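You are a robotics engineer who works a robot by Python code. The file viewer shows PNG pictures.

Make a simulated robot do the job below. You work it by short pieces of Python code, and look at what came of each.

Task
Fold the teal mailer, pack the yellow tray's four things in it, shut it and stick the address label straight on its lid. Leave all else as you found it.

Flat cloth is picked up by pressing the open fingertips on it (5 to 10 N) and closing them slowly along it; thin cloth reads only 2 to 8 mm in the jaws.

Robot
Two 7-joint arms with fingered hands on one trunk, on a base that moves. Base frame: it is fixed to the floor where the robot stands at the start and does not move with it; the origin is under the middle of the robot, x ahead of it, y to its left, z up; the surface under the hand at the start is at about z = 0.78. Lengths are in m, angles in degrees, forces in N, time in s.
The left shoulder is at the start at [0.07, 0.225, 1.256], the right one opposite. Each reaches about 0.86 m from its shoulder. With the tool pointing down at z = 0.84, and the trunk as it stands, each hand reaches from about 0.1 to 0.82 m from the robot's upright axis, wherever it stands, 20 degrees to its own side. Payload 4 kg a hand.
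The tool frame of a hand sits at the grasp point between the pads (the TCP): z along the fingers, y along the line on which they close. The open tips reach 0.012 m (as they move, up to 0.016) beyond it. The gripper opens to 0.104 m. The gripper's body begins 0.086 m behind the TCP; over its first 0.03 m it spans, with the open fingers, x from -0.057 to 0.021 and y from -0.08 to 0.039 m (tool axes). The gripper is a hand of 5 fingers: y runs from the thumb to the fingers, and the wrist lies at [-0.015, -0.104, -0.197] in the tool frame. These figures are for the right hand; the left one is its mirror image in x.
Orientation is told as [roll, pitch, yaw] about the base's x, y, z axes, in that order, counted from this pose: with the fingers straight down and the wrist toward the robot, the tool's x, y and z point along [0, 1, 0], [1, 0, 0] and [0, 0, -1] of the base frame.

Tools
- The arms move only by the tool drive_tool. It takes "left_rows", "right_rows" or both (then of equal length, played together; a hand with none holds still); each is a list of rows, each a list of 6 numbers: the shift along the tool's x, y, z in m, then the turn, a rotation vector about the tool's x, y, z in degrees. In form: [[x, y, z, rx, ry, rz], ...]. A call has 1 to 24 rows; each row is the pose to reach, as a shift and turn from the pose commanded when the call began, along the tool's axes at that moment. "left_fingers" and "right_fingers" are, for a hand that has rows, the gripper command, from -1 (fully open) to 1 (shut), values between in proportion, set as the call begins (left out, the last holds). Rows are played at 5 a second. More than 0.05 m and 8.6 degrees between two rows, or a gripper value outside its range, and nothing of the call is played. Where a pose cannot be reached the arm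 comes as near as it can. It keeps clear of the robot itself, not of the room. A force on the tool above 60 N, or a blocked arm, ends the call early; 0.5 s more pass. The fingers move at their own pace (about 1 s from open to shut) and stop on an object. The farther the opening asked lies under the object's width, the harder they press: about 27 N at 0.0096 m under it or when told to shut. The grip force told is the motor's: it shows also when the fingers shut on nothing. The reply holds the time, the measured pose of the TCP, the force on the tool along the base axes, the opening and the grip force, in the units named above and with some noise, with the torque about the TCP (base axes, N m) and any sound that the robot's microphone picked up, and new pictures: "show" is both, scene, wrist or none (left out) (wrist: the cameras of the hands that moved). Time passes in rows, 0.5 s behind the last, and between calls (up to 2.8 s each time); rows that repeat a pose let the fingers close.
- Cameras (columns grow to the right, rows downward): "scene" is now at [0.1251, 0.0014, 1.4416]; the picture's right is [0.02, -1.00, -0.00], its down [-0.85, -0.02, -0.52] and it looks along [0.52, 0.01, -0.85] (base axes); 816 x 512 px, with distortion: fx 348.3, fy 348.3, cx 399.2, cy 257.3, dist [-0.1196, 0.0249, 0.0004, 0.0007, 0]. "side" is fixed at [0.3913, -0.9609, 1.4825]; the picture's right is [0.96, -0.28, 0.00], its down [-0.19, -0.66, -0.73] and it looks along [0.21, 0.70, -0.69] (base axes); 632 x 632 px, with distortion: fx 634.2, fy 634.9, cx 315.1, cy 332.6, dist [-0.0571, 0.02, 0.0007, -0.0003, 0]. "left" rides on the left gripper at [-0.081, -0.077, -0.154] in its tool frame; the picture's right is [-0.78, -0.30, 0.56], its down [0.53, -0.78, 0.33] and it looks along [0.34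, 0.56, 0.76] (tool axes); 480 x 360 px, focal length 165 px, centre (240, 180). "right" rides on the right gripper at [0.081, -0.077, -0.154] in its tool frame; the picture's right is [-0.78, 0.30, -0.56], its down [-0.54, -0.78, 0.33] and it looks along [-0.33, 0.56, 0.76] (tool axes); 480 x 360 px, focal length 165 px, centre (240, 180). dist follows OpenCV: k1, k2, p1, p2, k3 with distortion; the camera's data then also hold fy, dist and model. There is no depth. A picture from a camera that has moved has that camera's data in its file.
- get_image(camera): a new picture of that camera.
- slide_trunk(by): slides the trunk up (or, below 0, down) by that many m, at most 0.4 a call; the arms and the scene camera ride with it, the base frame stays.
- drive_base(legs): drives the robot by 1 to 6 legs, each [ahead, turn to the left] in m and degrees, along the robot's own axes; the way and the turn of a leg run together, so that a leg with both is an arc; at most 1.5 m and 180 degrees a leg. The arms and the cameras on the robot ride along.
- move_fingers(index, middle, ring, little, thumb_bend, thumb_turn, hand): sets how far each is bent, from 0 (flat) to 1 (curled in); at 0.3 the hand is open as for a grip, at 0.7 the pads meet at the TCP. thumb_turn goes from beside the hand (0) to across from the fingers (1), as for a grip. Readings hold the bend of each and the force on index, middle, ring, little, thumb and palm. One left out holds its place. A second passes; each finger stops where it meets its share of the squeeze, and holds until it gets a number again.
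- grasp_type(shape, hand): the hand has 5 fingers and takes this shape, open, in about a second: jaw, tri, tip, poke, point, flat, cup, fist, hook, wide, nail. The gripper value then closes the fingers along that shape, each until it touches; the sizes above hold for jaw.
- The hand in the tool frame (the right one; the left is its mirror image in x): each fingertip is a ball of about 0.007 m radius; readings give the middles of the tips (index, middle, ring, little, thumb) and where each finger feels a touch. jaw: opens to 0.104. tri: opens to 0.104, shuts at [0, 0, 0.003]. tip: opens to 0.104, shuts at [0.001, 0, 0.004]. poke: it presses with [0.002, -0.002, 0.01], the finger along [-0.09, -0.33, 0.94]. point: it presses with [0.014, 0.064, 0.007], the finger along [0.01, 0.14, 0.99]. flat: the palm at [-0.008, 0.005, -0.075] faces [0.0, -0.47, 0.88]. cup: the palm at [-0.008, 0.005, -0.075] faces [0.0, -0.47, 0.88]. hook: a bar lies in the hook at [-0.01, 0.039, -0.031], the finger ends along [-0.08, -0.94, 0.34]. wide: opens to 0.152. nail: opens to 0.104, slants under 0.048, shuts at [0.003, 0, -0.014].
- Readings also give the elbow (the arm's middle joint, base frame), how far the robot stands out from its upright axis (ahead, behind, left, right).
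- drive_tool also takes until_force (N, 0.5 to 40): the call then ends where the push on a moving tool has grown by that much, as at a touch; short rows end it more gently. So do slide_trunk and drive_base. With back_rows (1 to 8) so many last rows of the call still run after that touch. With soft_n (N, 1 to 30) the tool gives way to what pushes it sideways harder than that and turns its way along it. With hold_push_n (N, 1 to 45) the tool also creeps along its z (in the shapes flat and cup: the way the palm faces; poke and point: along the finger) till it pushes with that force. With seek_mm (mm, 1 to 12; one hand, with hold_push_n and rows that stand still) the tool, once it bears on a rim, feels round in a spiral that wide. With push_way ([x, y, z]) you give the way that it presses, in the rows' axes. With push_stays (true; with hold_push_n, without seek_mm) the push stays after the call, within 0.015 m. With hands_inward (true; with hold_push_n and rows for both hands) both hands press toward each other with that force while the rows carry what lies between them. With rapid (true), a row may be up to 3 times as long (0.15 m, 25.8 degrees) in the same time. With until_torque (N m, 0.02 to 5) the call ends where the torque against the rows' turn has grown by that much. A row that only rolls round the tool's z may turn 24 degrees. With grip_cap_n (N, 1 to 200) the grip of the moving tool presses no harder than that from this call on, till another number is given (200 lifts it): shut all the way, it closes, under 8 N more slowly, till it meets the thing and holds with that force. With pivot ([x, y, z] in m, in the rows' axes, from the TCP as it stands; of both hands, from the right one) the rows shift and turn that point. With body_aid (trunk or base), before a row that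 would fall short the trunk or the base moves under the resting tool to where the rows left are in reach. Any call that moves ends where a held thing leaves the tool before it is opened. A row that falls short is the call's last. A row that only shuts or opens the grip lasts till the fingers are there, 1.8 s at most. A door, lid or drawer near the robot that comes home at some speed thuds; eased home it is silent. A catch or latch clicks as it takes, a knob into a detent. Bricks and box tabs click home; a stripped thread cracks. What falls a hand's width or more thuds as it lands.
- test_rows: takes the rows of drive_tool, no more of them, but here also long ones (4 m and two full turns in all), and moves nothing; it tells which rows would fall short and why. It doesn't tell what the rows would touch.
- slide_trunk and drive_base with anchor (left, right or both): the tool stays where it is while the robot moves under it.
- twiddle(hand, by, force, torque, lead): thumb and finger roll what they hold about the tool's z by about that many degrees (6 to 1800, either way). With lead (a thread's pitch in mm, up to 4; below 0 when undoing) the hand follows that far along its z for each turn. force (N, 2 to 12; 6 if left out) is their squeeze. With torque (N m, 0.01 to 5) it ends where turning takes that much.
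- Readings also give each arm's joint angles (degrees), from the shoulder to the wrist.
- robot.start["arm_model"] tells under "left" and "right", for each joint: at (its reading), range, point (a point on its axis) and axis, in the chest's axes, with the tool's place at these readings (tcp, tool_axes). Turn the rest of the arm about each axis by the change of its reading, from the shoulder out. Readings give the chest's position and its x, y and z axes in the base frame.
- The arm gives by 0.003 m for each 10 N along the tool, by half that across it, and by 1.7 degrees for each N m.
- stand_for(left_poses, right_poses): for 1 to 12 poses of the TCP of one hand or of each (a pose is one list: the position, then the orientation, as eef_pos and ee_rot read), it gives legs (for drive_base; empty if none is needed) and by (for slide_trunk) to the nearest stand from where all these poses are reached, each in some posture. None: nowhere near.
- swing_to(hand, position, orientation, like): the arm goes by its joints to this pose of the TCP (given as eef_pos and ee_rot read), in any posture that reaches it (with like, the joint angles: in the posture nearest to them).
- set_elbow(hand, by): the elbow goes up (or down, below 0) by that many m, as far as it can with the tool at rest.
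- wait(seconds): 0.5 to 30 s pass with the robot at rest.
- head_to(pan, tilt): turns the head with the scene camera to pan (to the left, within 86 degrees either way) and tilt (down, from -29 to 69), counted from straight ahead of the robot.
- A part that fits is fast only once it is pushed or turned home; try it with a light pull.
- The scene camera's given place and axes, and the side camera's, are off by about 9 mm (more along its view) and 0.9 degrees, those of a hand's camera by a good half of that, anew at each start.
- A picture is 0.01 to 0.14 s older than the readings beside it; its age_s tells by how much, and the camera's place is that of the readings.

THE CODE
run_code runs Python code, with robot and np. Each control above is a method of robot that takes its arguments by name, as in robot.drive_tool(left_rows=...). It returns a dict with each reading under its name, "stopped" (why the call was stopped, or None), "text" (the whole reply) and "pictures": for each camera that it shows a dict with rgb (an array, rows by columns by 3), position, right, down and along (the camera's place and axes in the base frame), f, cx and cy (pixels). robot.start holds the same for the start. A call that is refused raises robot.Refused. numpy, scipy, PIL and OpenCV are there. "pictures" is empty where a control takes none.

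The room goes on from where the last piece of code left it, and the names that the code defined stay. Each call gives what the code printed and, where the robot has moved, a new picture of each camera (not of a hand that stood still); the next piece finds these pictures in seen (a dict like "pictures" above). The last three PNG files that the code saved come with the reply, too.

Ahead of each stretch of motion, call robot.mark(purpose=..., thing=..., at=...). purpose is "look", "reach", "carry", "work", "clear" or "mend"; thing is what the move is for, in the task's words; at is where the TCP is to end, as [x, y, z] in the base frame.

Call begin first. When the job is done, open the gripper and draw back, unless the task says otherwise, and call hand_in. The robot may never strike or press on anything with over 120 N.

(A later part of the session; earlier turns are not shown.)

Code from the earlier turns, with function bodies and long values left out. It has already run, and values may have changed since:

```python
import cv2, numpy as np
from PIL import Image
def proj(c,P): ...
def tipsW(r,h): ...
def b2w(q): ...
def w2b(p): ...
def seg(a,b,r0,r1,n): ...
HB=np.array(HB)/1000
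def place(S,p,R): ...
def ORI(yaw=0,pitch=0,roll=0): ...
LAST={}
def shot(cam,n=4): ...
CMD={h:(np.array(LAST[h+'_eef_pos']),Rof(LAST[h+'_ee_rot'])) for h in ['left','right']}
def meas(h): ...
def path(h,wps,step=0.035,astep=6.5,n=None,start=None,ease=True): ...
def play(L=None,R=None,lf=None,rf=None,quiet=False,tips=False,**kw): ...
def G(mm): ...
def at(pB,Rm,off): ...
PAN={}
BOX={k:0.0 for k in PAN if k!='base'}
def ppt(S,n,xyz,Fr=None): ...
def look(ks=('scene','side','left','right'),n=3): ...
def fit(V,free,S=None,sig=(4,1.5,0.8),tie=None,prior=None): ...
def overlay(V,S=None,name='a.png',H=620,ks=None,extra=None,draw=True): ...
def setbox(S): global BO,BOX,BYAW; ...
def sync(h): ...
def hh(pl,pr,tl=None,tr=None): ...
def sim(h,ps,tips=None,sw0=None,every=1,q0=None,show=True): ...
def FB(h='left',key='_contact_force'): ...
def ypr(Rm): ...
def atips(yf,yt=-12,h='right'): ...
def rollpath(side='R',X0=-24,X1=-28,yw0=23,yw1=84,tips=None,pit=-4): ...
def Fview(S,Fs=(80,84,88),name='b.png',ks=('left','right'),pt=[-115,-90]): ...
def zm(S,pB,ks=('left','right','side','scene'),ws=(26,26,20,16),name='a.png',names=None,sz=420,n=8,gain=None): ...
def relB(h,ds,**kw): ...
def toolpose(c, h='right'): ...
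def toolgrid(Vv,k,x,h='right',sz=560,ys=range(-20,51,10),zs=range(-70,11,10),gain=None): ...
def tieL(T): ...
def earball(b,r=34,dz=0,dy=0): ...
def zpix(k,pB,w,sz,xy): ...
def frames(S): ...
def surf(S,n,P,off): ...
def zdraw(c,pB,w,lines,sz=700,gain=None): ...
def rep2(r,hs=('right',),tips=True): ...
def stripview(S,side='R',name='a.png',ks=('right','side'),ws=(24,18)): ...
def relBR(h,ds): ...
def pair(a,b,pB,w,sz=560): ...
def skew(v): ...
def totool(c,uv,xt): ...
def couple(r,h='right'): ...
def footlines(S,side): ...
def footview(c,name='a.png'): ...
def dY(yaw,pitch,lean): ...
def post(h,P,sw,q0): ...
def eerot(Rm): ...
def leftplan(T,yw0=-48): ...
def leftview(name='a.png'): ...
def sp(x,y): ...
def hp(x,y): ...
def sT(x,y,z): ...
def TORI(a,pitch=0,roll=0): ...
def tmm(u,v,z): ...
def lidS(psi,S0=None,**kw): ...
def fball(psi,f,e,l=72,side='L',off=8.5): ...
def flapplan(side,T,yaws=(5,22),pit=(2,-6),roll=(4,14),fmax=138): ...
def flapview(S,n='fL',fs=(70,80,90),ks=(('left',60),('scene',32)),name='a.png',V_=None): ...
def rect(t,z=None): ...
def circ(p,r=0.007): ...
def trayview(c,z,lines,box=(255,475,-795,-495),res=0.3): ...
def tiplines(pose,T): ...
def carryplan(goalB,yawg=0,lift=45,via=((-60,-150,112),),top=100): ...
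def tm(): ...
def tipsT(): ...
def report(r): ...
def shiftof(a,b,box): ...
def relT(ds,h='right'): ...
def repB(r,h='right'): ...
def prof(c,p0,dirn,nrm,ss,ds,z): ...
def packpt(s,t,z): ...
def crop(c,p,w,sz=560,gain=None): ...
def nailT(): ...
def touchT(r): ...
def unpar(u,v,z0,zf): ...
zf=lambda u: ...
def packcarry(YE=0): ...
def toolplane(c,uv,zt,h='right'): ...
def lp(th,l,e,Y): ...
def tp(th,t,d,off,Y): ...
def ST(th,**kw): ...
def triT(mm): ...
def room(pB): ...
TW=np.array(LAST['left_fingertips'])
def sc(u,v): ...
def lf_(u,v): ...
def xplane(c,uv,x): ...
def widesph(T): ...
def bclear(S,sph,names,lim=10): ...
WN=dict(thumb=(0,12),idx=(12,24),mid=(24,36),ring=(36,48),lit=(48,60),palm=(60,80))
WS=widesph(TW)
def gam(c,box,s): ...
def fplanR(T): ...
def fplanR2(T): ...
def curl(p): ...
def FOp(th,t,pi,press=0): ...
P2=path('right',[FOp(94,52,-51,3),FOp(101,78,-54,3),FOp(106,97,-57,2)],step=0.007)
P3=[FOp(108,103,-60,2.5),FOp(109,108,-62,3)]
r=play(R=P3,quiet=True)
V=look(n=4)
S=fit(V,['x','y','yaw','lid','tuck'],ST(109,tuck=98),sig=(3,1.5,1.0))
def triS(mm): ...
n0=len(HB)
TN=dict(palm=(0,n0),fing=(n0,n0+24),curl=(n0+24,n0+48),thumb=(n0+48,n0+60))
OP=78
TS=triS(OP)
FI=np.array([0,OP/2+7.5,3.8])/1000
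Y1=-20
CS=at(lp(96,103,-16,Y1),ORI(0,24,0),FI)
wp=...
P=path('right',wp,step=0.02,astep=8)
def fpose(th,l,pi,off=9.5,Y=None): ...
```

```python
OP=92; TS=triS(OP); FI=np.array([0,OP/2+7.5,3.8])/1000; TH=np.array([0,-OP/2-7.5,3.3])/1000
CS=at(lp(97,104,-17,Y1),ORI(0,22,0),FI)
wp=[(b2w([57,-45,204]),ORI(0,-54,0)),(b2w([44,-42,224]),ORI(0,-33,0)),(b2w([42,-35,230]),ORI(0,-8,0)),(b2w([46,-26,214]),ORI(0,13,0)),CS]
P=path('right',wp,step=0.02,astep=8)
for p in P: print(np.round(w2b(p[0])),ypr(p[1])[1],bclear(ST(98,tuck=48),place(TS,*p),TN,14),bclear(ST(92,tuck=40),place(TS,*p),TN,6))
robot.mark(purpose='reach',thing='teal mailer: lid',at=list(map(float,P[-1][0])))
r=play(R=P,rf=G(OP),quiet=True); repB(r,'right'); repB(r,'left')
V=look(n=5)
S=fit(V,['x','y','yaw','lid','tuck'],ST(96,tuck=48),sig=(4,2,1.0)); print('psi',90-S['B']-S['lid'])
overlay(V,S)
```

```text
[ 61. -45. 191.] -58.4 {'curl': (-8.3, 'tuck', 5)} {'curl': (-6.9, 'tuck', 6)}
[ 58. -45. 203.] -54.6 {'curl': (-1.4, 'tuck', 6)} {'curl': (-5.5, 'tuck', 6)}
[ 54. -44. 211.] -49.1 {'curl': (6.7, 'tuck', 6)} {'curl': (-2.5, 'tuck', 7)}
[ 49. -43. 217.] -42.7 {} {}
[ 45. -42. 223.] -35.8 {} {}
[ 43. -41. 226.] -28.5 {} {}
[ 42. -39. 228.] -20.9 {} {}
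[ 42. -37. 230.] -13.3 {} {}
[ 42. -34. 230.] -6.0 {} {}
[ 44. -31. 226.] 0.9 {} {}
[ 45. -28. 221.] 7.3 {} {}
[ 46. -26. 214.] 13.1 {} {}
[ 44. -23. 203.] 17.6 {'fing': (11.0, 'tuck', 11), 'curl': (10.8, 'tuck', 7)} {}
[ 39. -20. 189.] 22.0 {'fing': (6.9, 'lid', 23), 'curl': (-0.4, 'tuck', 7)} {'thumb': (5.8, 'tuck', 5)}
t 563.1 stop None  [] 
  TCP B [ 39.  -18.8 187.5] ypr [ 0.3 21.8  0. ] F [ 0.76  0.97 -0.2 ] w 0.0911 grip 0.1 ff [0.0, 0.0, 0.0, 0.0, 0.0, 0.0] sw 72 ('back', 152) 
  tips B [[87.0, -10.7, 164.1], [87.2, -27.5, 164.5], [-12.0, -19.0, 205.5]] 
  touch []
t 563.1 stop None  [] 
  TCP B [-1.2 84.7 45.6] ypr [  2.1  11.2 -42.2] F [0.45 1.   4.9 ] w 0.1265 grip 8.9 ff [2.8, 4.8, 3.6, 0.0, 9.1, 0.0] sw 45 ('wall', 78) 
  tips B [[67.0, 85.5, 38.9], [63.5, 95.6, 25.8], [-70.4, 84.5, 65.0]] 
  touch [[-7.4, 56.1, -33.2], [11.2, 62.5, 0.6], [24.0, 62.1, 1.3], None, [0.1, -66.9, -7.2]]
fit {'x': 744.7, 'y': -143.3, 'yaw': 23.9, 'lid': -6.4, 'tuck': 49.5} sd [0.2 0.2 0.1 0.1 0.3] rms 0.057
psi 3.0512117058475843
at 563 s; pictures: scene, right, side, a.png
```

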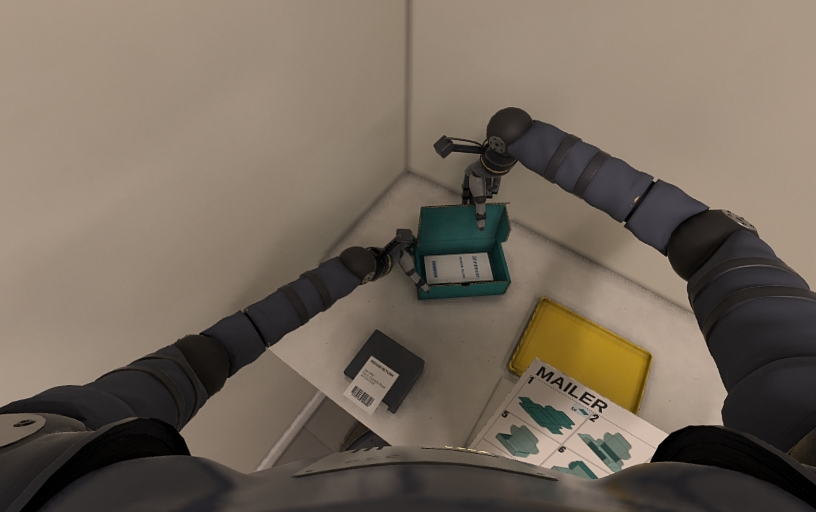

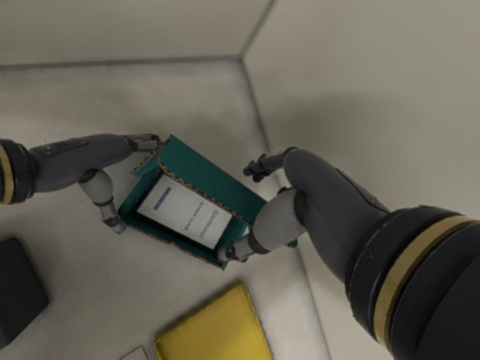

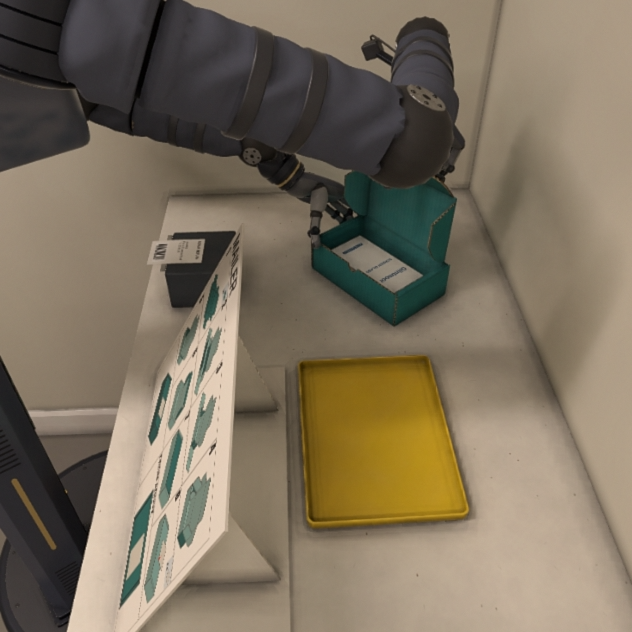

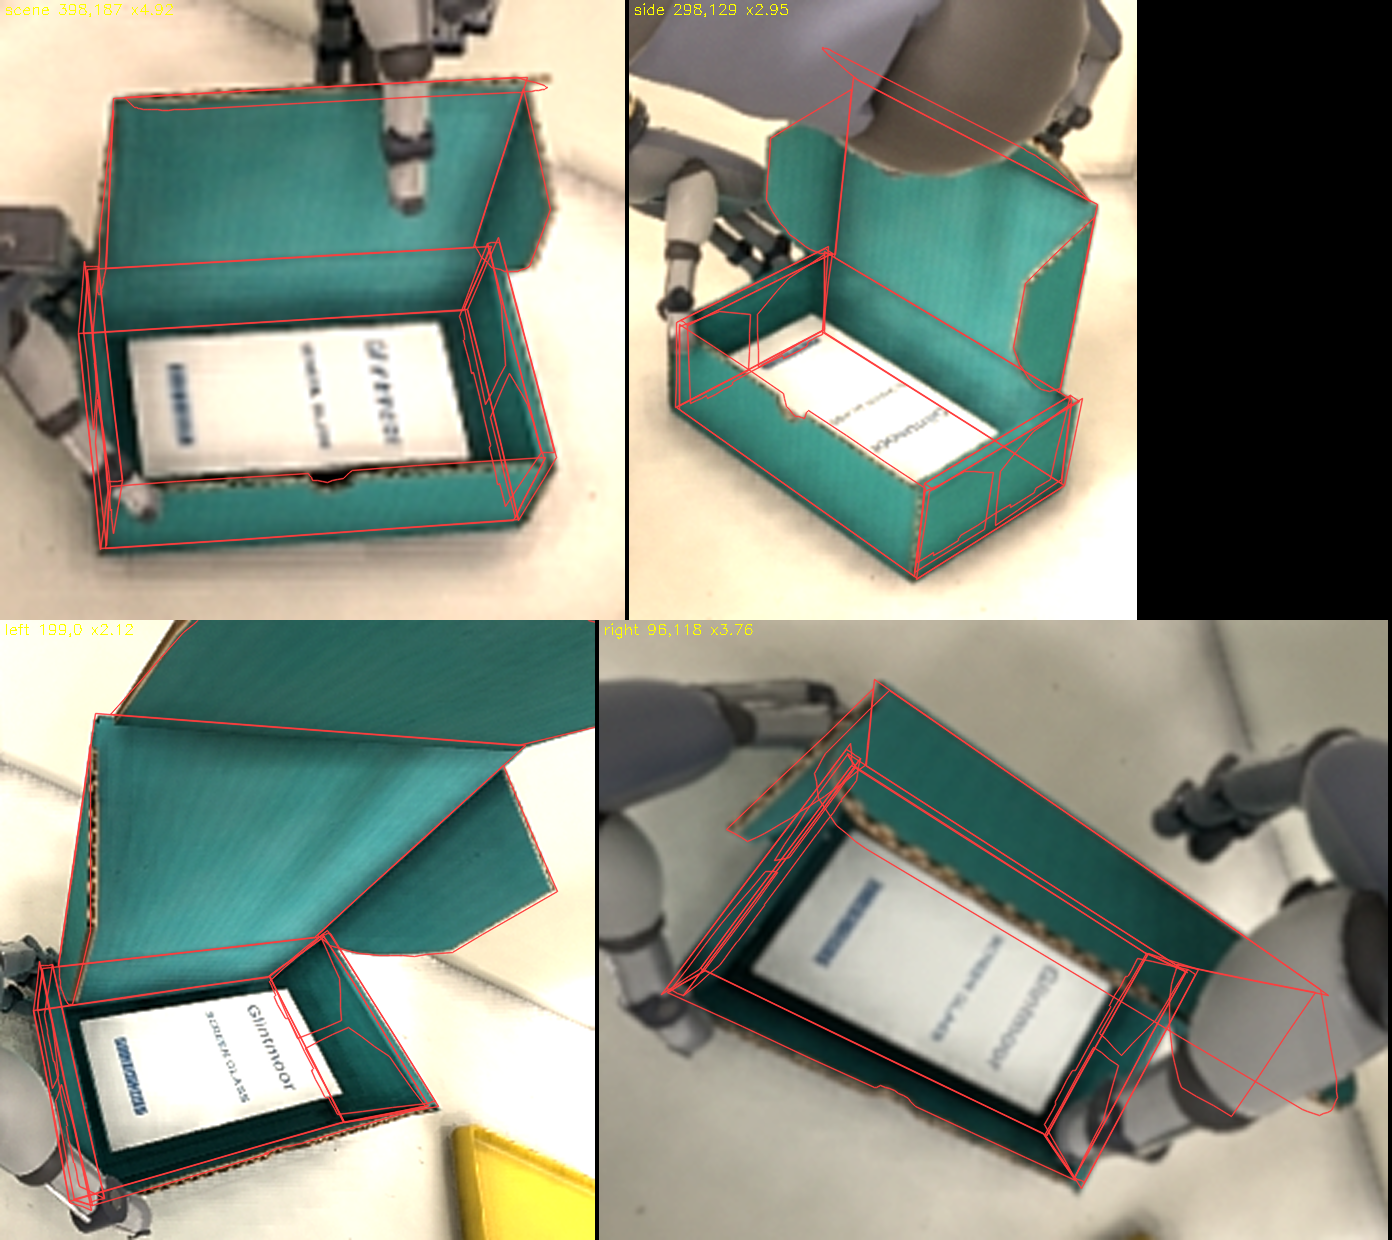

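```python
setbox(dict(BOX,x=744.8,y=-143.1,yaw=23.9,tuck=44)); sync('right')
PC=[fpose(th,l,pi) for th,l,pi in ((95,103,22),(88,103,23),(80,103,23),(73,102,23))]
PD_=[fpose(th,l,pi) for th,l,pi in ((69,102,23),(65,101,23),(61,100,23),(57,99,23))]
robot.mark(purpose='work',thing='teal mailer: lid',at=list(map(float,fpose(24,42,0)[0])))
r=play(R=PC,quiet=True); repB(r,'right')
if not r['stopped']:
    r=play(R=PD_,until_force=4,quiet=True); repB(r,'right'); repB(r,'left')
V=look(n=5)
S=fit(V,['x','y','yaw','lid','tuck'],ST(58,tuck=44,fL=84),sig=(4,2,1.0)); print('theta',180-S['B']-S['lid'])
overlay(V,S)
Image.fromarray(np.hstack([crop(V['left'],b2w((15,95,80)),60,600),crop(V['scene'],b2w((0,95,80)),30,600)])).save('b.png')
```

```text
t 564.3 stop None  [] 
  TCP B [-10.2 -20.8 189.9] ypr [-0.1 22.7 -0. ] F [0.68 0.79 1.5 ] w 0.0914 grip 0.0 ff [0.5, 0.6, 0.0, 0.0, 0.0, 0.0] sw 73 ('board', 157) 
  tips B [[37.5, -13.1, 165.7], [37.6, -28.9, 165.9], [-61.0, -20.7, 208.7]] 
  touch [[8.4, 48.8, 7.6], [-8.2, 48.3, 7.6], None, None, None]
t 566.2 stop stopped in row 4 (right hand): the force on the tool changed by as much as was asked; the commanded pose now lies on the row's line, as far along as the tool got  [] 
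  TCP B [-28.9 -21.3 182.8] ypr [-0.2 22.6  0.1] F [ 1.92 -0.85  1.3 ] w 0.0911 grip 0.0 ff [1.2, 1.1, 0.0, 0.1, 0.0, 0.0] sw 74 ('board', 156) 
  tips B [[17.7, -12.6, 158.6], [17.8, -31.2, 158.1], [-79.7, -21.0, 201.6]] 
  touch [[8.9, 48.5, 7.8], [-9.6, 48.8, 8.2], None, None, None]
t 566.2 stop stopped in row 4 (right hand): the force on the tool changed by as much as was asked; the commanded pose now lies on the row's line, as far along as the tool got  [] 
  TCP B [-1.8 84.3 47.1] ypr [  1.9  11.4 -42.2] F [-0.82  0.36  2.2 ] w 0.1263 grip 9.3 ff [2.6, 4.2, 2.4, 0.1, 8.9, 0.0] sw 45 ('wall', 77) 
  tips B [[66.3, 84.8, 40.2], [62.8, 95.0, 27.1], [-71.5, 84.3, 65.2]] 
  touch [[-8.1, 56.8, -32.5], [10.7, 62.9, -0.8], [22.5, 62.4, 1.5], None, [0.8, -67.0, -6.3]]
fit {'x': 751.0, 'y': -138.4, 'yaw': 25.3, 'lid': 26.8, 'tuck': 61.3} sd [0.2 0.3 0.1 0.1 1.1] rms 0.242
theta 59.81307636804326
at 566 s; pictures: scene, right, side, a.png, b.png
```

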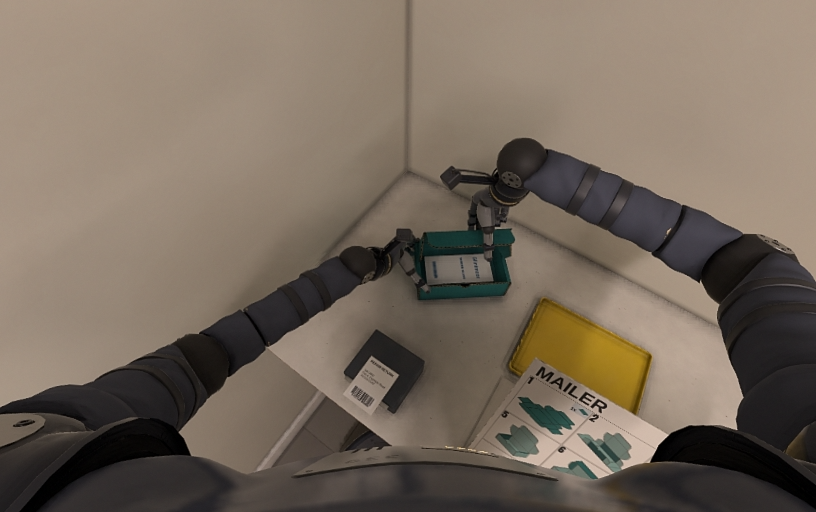

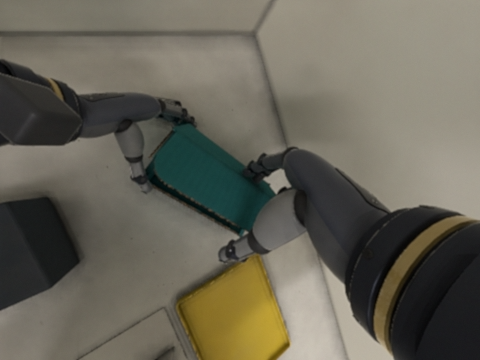

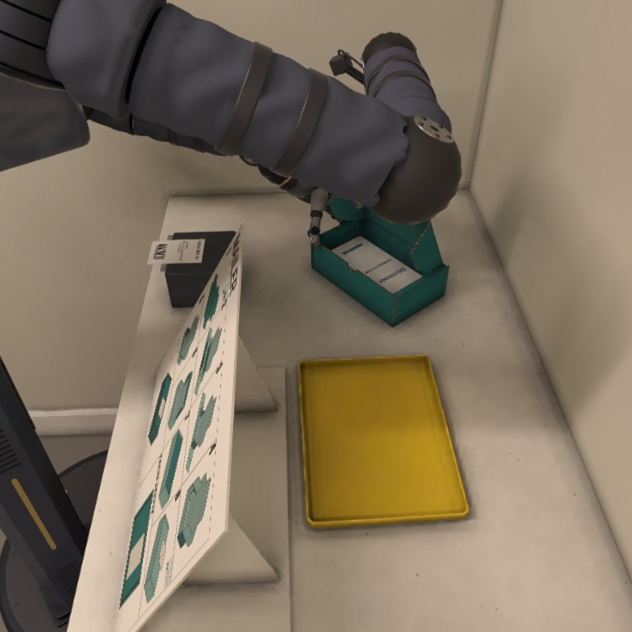

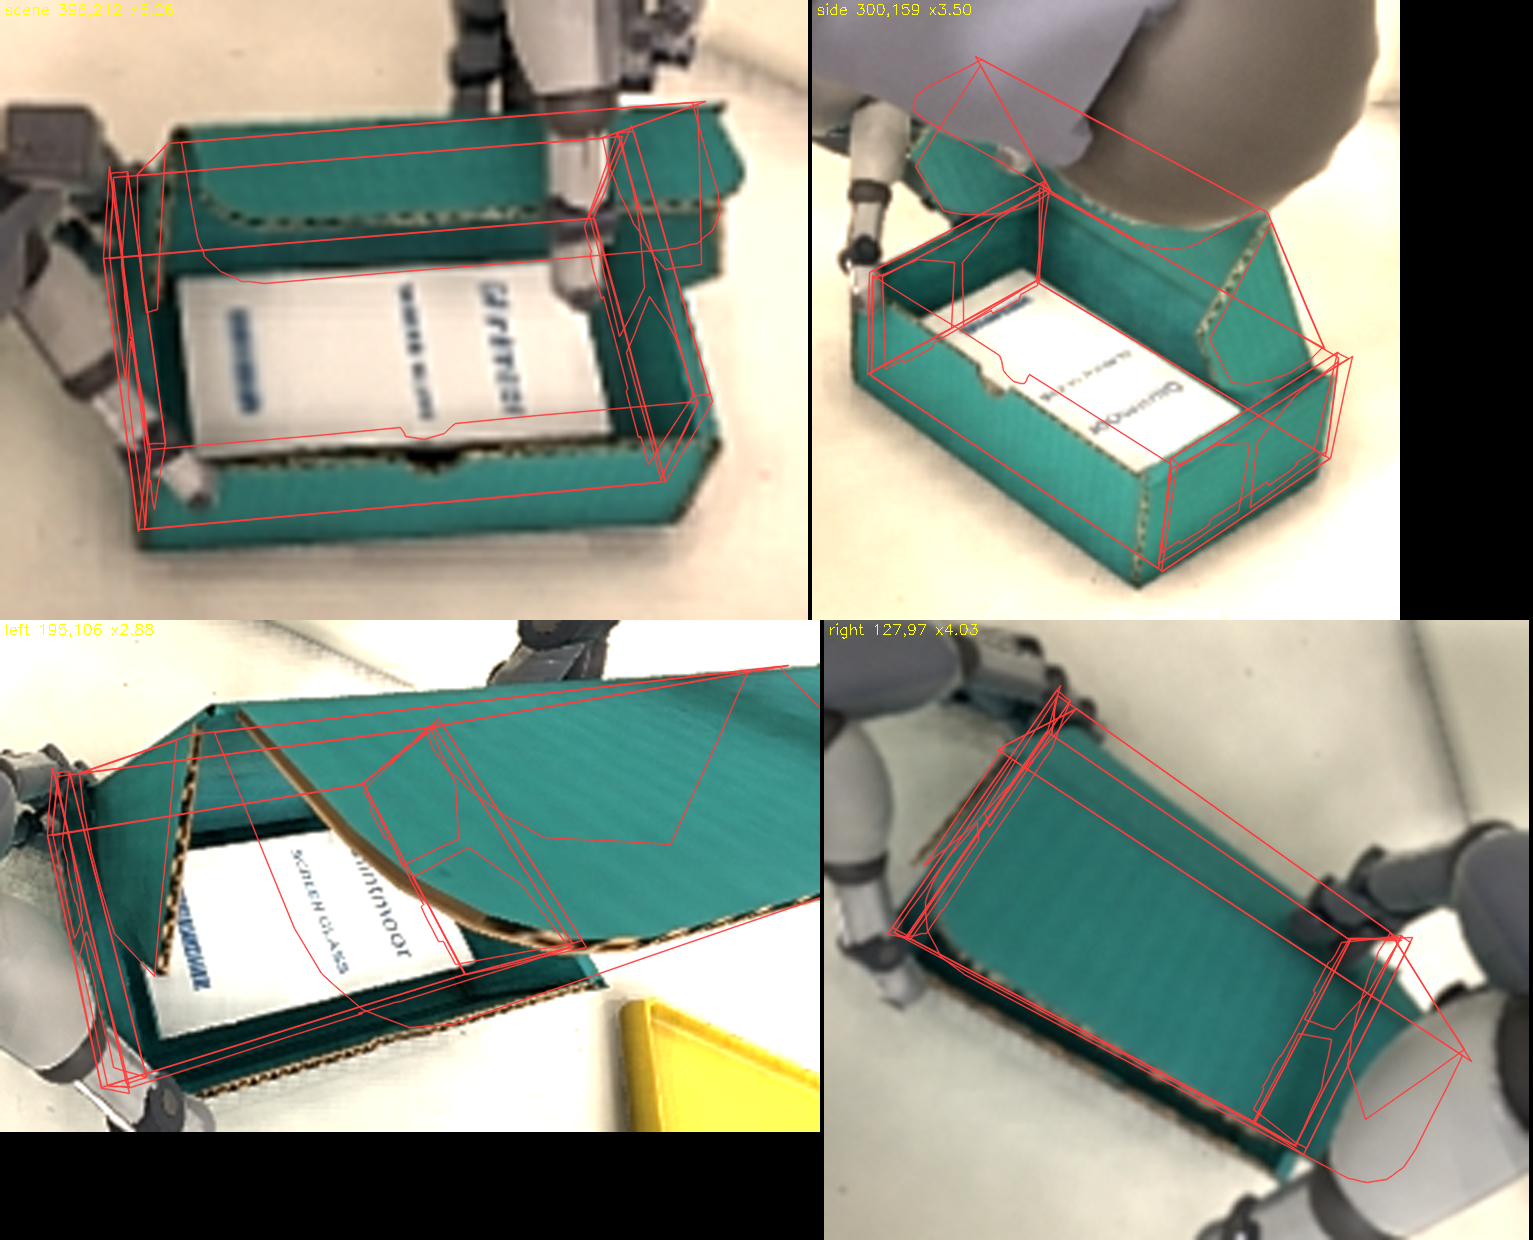

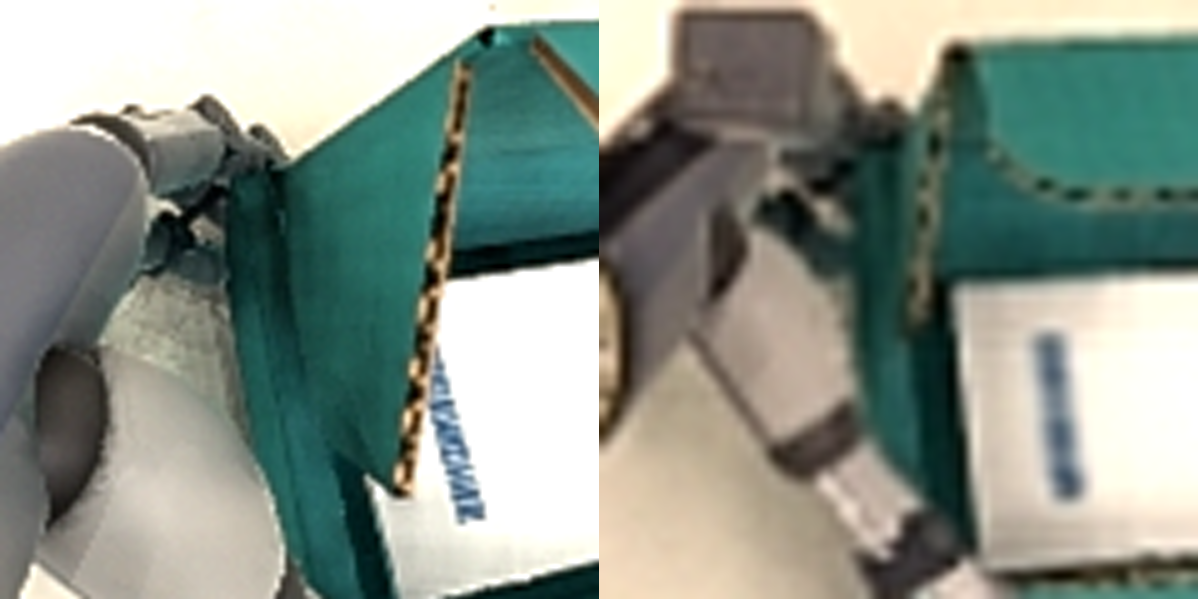

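```python
S=fit(V,['x','y','yaw','lid'],ST(62,tuck=43,fL=80,x=743,y=-143.5,yaw=23.2),sig=(2,1.0))
S=fit(V,['x','y','yaw','lid','tuck','B','fR'],S,sig=(1.5,0.8)); print('theta',180-S['B']-S['lid'])
overlay(V,S)
cl=shot('left',14); cs=shot('side',12); cr=shot('right',12); csc=shot('scene',12)
def fl(S,n,fs): return [(ppt(dict(S,**{n:f}),n,PAN[n][3]),col) for f,col in zip(fs,((0,128,255),(255,255,0),(255,0,0)))]
a=zdraw(cl,(15,95,85),48,fl(S,'fL',(70,78,86)),sz=560,gain=4.0)
b=zdraw(cs,(25,-95,80),26,fl(S,'fR',(78,86,94)),sz=560)
Image.fromarray(np.vstack([a[:555,:1110],b[:555,:1110]])).save('b.png')
```

```text
fit {'x': 745.1, 'y': -141.9, 'yaw': 23.5, 'lid': 23.8} sd [0.1 0.2 0.1 0.1] rms 0.122
fit {'x': 745.6, 'y': -142.1, 'yaw': 23.6, 'lid': 20.0, 'tuck': 41.4, 'B': 96.2, 'fR': 83.4} sd [0.1 0.2 0.1 0.1 0.4 0.1 2.6] rms 0.146
theta 63.80412258561553
at 566 s; pictures: a.png, b.png
```

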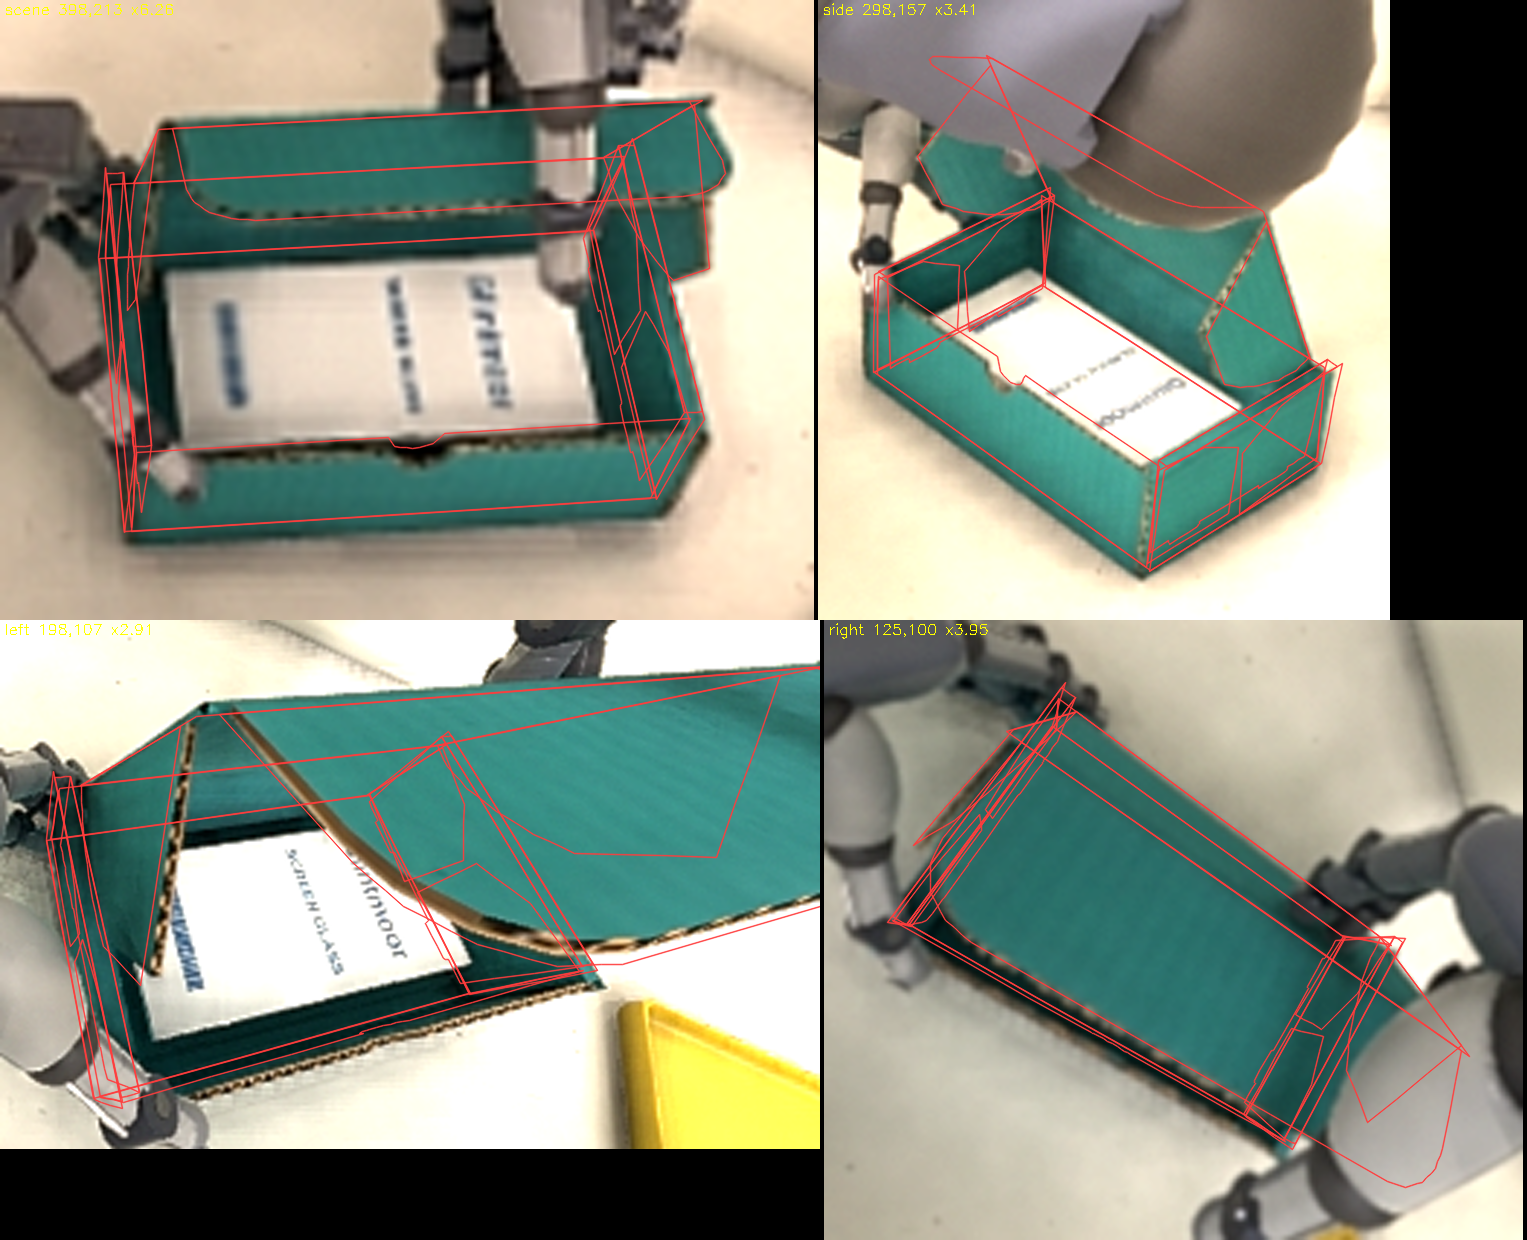

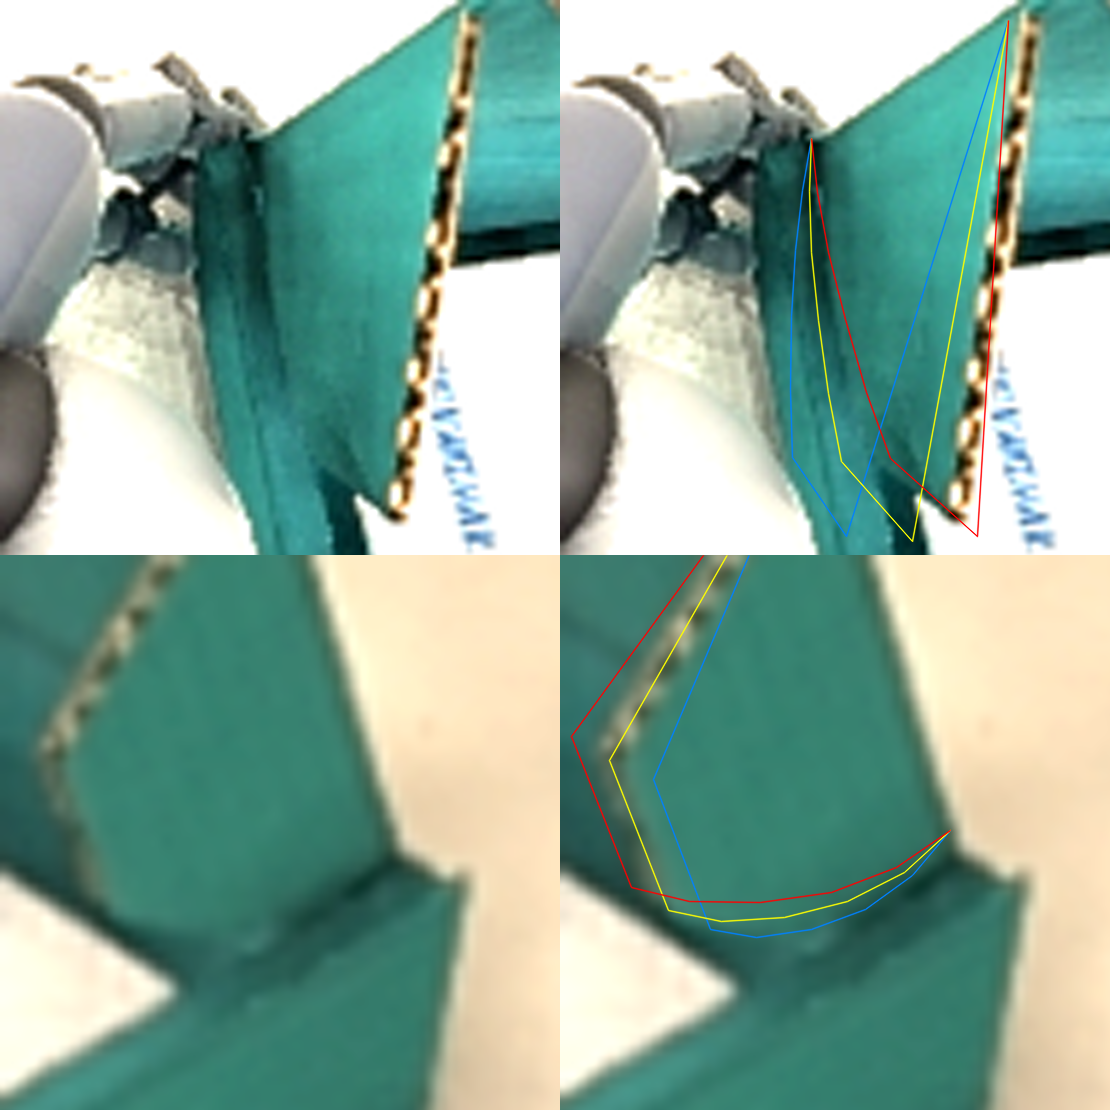

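```python
def edgefit(V,free,S,names=None,it=6,rng=4.0,w=dict(scene=1,side=1,left=.7,right=.7)):
    "fit by teal-mask but only near edges whose outside is bench/wall (skips the white pack)"
    V2={}
    for k,c in V.items():
        c2=dict(c); Wt=c['W'].copy()
        P=np.array([b2w(p) for p in ((-50,-86,40),(45,-86,40),(45,86,40),(-50,86,40))]); m=np.zeros(Wt.shape,np.uint8)
        cv2.fillPoly(m,[np.round(proj(c,P)).astype(np.int32)],1)
        white=(m>0)&(c['teal']<0.5); white=cv2.dilate(white.astype(np.uint8),np.ones((5,5)))>0
        Wt[white]=0; c2['W']=Wt; V2[k]=c2
    return fit(V2,free,S,sig=(3,1.5,0.8))
S=edgefit(V,['x','y','yaw','lid','tuck','B','F'],ST(63,tuck=42,fL=81,fR=86,x=741.5,y=-144.5,yaw=23)); print('theta',180-S['B']-S['lid'])
overlay(V,S)
a=zdraw(cl,(15,95,85),48,fl(S,'fL',(74,80,86))+[(ppt(S,'sL',PAN['sL'][3]+[PAN['sL'][3][0]]) if isinstance(PAN['sL'][3],list) else ppt(S,'sL',PAN['sL'][3]),(255,255,255))],sz=700,gain=4.0)
Image.fromarray(a).save('b.png')
```

```text
fit {'x': 745.3, 'y': -142.9, 'yaw': 23.2, 'lid': 19.7, 'tuck': 42.5, 'B': 96.1, 'F': 89.4} sd [0.1 0.2 0.1 0.1 0.5 0.1 0.3] rms 0.109
theta 64.24615925921927
at 566 s; pictures: a.png, b.png
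```

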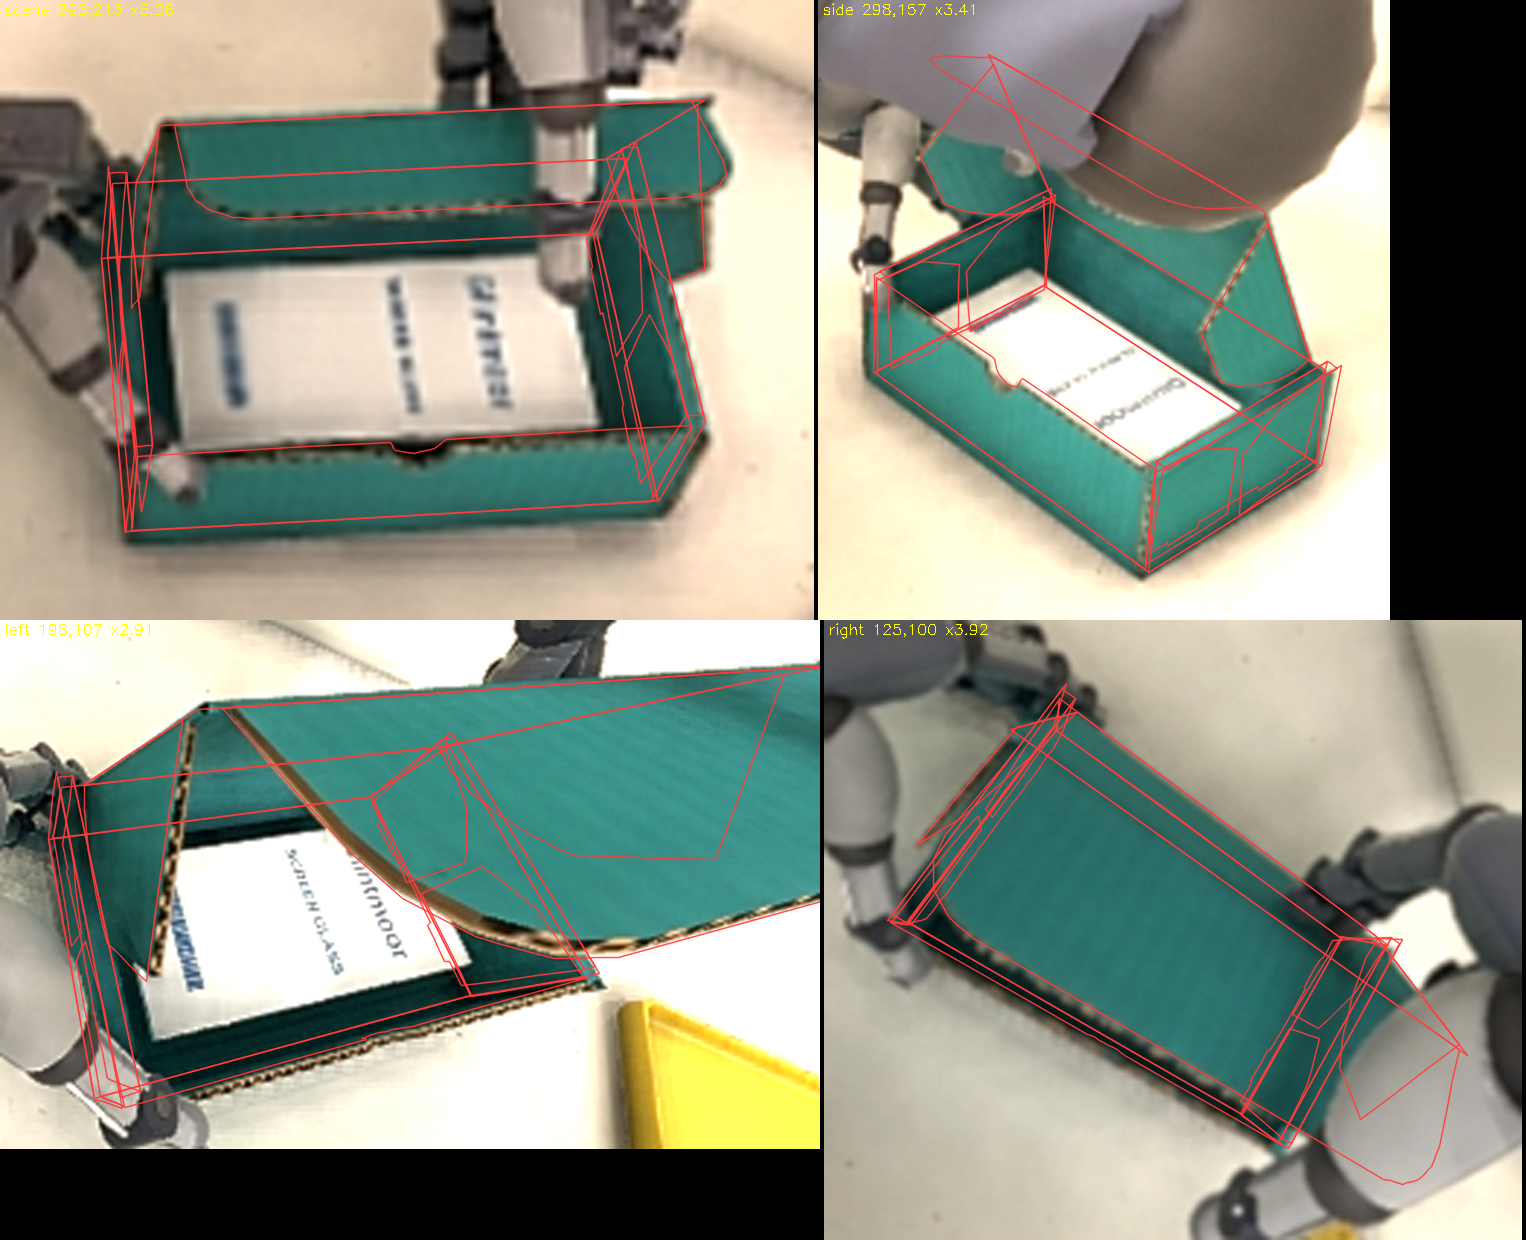

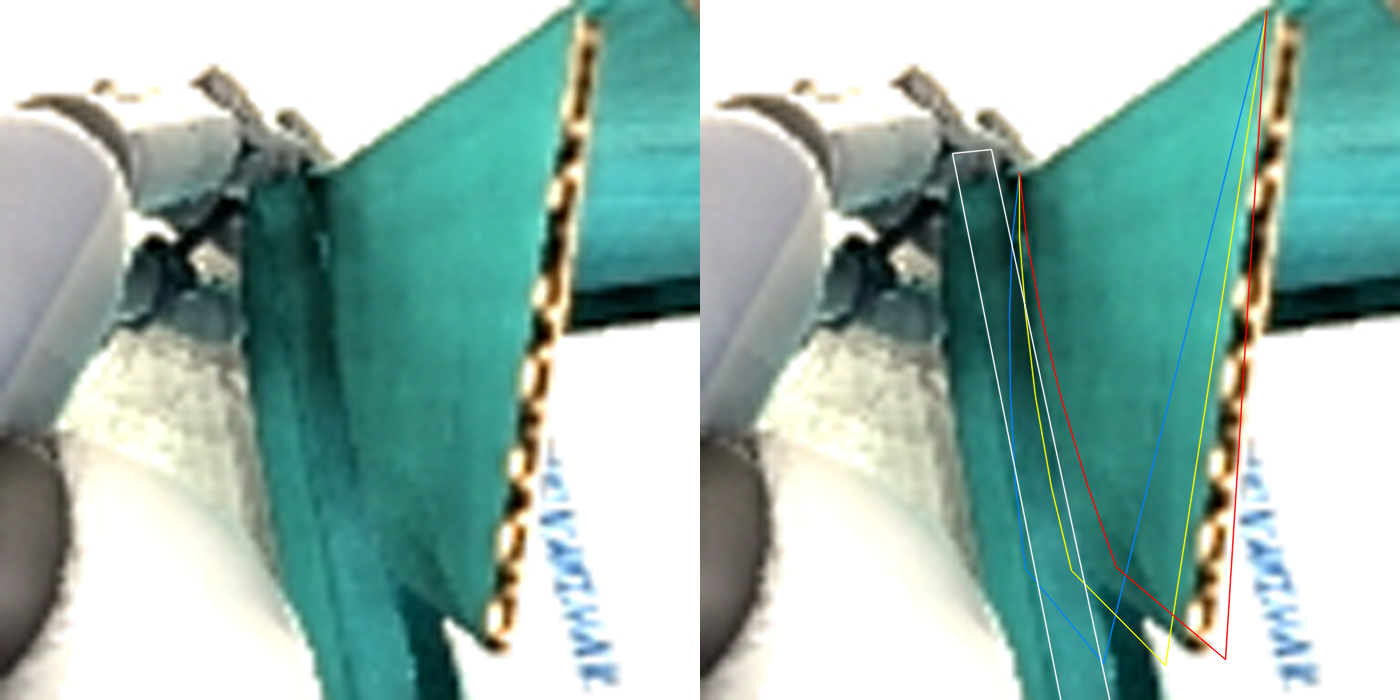

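```python
setbox(dict(BOX,x=743.6,y=-143.4,yaw=23.4,tuck=43,fL=80,fR=86.5)); HX=float(w2b(ppt(BOX,'lid',[[124.5,0,0]])[0])[0]); sync('right')
print(np.round(w2b(tipsW(LAST,'right'))[[0,1,4]],1), HX)
Y1=float(w2b(CMD['right'][0])[1])
def tpose(th,t,d,pi,off=10): return at(tp(th,t,d,off,Y1),ORI(0,pi,0),FI)
W1=[fpose(66,112,22),at(lp(68,122.5,-9.5,Y1),ORI(0,21,0),FI),tpose(69,46,6,20),tpose(70,50,24,18)]
P=path('right',W1,step=0.011)
for p in P: print(np.round(w2b(p[0]+p[1]@FI),1),bclear(ST(69,tuck=47),place(TS,*p),TN,12))
PDn=[tpose(th,t,24,18) for th,t in ((66,52),(60,53),(54,53),(48,52),(42,52))]
o=sim('right',P+PDn,triT(OP),every=2)
def lthumb(th,l,e,Y,o=(0,8,-42)): return at(lp(th,l,e,Y),ORI(*o),TW[4])
LA=[(meas('left')[0]-meas('left')[1]@np.array([0,0,0.018]),ORI(1,11,-42)),lthumb(69,76,46,117),lthumb(69,76,38,99.5)]
LP=path('left',LA,step=0.018,start=meas('left'))
LD=[lthumb(th,l,e,99.5) for th,l,e in ((66,76,38),(60,77,37),(54,78,36),(48,79,35),(42,80,33))]
o=sim('left',LP+LD,TW,every=2)
for p in LP: print(np.round(w2b(p[0]+p[1]@TW[4])),bclear(ST(69,tuck=50,fL=80),place(WS,*p),WN,8),hh(p,P[-1],TW,triT(OP))[0])
for p,q,th in zip(LD,PDn,(66,60,54,48,42)): print(np.round(w2b(p[0]+p[1]@TW[4])),bclear(ST(th,tuck=52,fL=91),place(WS,*p),WN,8),hh(p,q,TW,triT(OP)))
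```

```text
[[ 19.  -12.6 158.6]
 [ 19.3 -31.2 158.1]
 [-78.3 -21.9 201.6]] 57.78409893489709
[ 20.8 -21.7 165.7] {'fing': (-6.5, 'lid', 11)}
[ 21.  -21.8 174.4] {'fing': (-3.3, 'lid', 11)}
[ 19.8 -21.8 183.4] {'fing': (0.6, 'lid', 23)}
[ 11.3 -21.8 188.8] {'fing': (2.2, 'tuck', 11)}
[  4.2 -21.8 192.3] {'fing': (2.8, 'tuck', 23)}
[ -2.2 -21.8 194.4] {'fing': (2.4, 'tuck', 11)}
   0 [-27. -22. 189.] e0.000 q [59, 36, -73, 95, 53, -80, 52] sw73 arm ('board', 158) hand ('back', 152)
   2 [-29. -22. 206.] e0.000 q [60, 37, -73, 98, 53, -81, 54] sw73 arm ('board', 162) hand ('back', 155)
   4 [-45. -22. 213.] e0.000 q [59, 40, -73, 104, 51, -82, 57] sw73 arm ('board', 162) hand ('back', 169)
   6 [-61. -22. 209.] e0.000 q [57, 41, -73, 108, 49, -82, 59] sw74 arm ('board', 160) hand ('board', 170)
   8 [-86. -22. 192.] e0.000 q [54, 43, -75, 112, 46, -81, 62] sw74 arm ('board', 154) hand ('board', 152)
   10 [-106.  -22.  170.] e0.000 q [51, 44, -76, 114, 43, -79, 64] sw75 arm ('board', 134) hand ('board', 141)
   0 [-0. 93. 56.] e0.000 q [28, 19, -58, 76, 31, -33, 71] sw47 arm ('wall', 66) hand ('disp', 106)
   2 [ 14. 106.  74.] e0.000 q [31, 21, -58, 77, 35, -33, 69] sw50 arm ('wall', 50) hand ('wall', 105)
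   4 [ 50. 110.  92.] e0.000 q [36, 21, -60, 73, 41, -32, 65] sw54 arm ('wall', 39) hand ('wall', 81)
   6 [ 73. 102. 100.] e0.000 q [39, 19, -61, 68, 45, -31, 61] sw54 arm ('wall', 41) hand ('wall', 74)
   8 [73. 89. 98.] e0.000 q [40, 16, -61, 66, 43, -31, 62] sw53 arm ('wall', 49) hand ('wall', 84)
   10 [64. 89. 86.] e0.000 q [38, 16, -61, 66, 42, -30, 63] sw52 arm ('wall', 53) hand ('wall', 89)
   12 [57. 89. 73.] e0.000 q [37, 16, -61, 65, 41, -28, 63] sw52 arm ('wall', 57) hand ('wall', 93)
[-81. 101.  81.] {} 127
[-77. 109.  89.] {} 124
[-66. 115.  97.] {} 122
[-50. 119. 106.] {} 122
[-31. 120. 113.] {} 124
[-17. 118. 118.] {} 125
[ -9. 112. 120.] {'thumb': (4.5, 'fL', 11)} 124
[ -5. 100. 122.] {'thumb': (-7.5, 'fL', 11)} 114
[ -8.  99. 118.] {'thumb': (-0.1, 'fL', 11)} (115, 'cam', 'idx')
[-13. 100. 113.] {'thumb': (-0.2, 'fL', 11)} (116, 'cam', 'idx')
[-17. 100. 106.] {'thumb': (-0.2, 'fL', 11)} (118, 'cam', 'idx')
[-21.  99. 100.] {'thumb': (-0.2, 'fL', 11)} (118, 'thtip', 'idxtip')
[-24. 100.  94.] {'thumb': (-0.2, 'fL', 11)} (117, 'thtip', 'idxtip')
at 566 s; pictures: none, as the robot has not moved
```

```python
robot.mark(purpose='mend',thing='teal mailer: lid (left flap caught on the wall)',at=list(map(float,P[-1][0])))
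r=play(R=P,quiet=True); repB(r,'right'); repB(r,'left')
V=look(n=5)
S=edgefit(V,['x','y','yaw','lid','tuck','B'],ST(70,tuck=49)); print('theta',180-S['B']-S['lid'])
overlay(V,S)
```

```text
t 567.9 stop None  [] 
  TCP B [-54.3 -23.2 213.8] ypr [ 0.1 18.5 -0.1] F [ 0.6  -0.37 -0.5 ] w 0.091 grip 0.0 ff [0.1, 1.1, 0.0, 0.1, 0.1, 0.0] sw 74 ('board', 161) 
  tips B [[-4.5, -13.5, 193.2], [-5.9, -32.8, 192.6], [-106.3, -23.2, 228.9]] 
  touch [None, [-9.3, 54.7, 11.5], None, None, None]
t 567.9 stop None  [] 
  TCP B [-1.1 84.3 46.9] ypr [  2.3  11.4 -42.3] F [-0.29  0.34  1.4 ] w 0.1267 grip 9.0 ff [2.3, 4.0, 2.0, 0.0, 8.5, 0.1] sw 46 ('wall', 76) 
  tips B [[67.0, 85.4, 40.0], [63.4, 96.4, 28.3], [-71.3, 84.7, 65.1]] 
  touch [[-8.1, 55.9, -31.7], [11.1, 62.1, -0.1], [23.1, 61.6, 1.7], None, [0.7, -67.8, -5.8]]
fit {'x': 741.9, 'y': -144.0, 'yaw': 23.3, 'lid': 18.0, 'tuck': 43.8, 'B': 93.4} sd [0.2 0.2 0.1 0.1 0.2 0.1] rms 0.059
theta 68.54466656442092
at 568 s; pictures: scene, right, side, a.png
```

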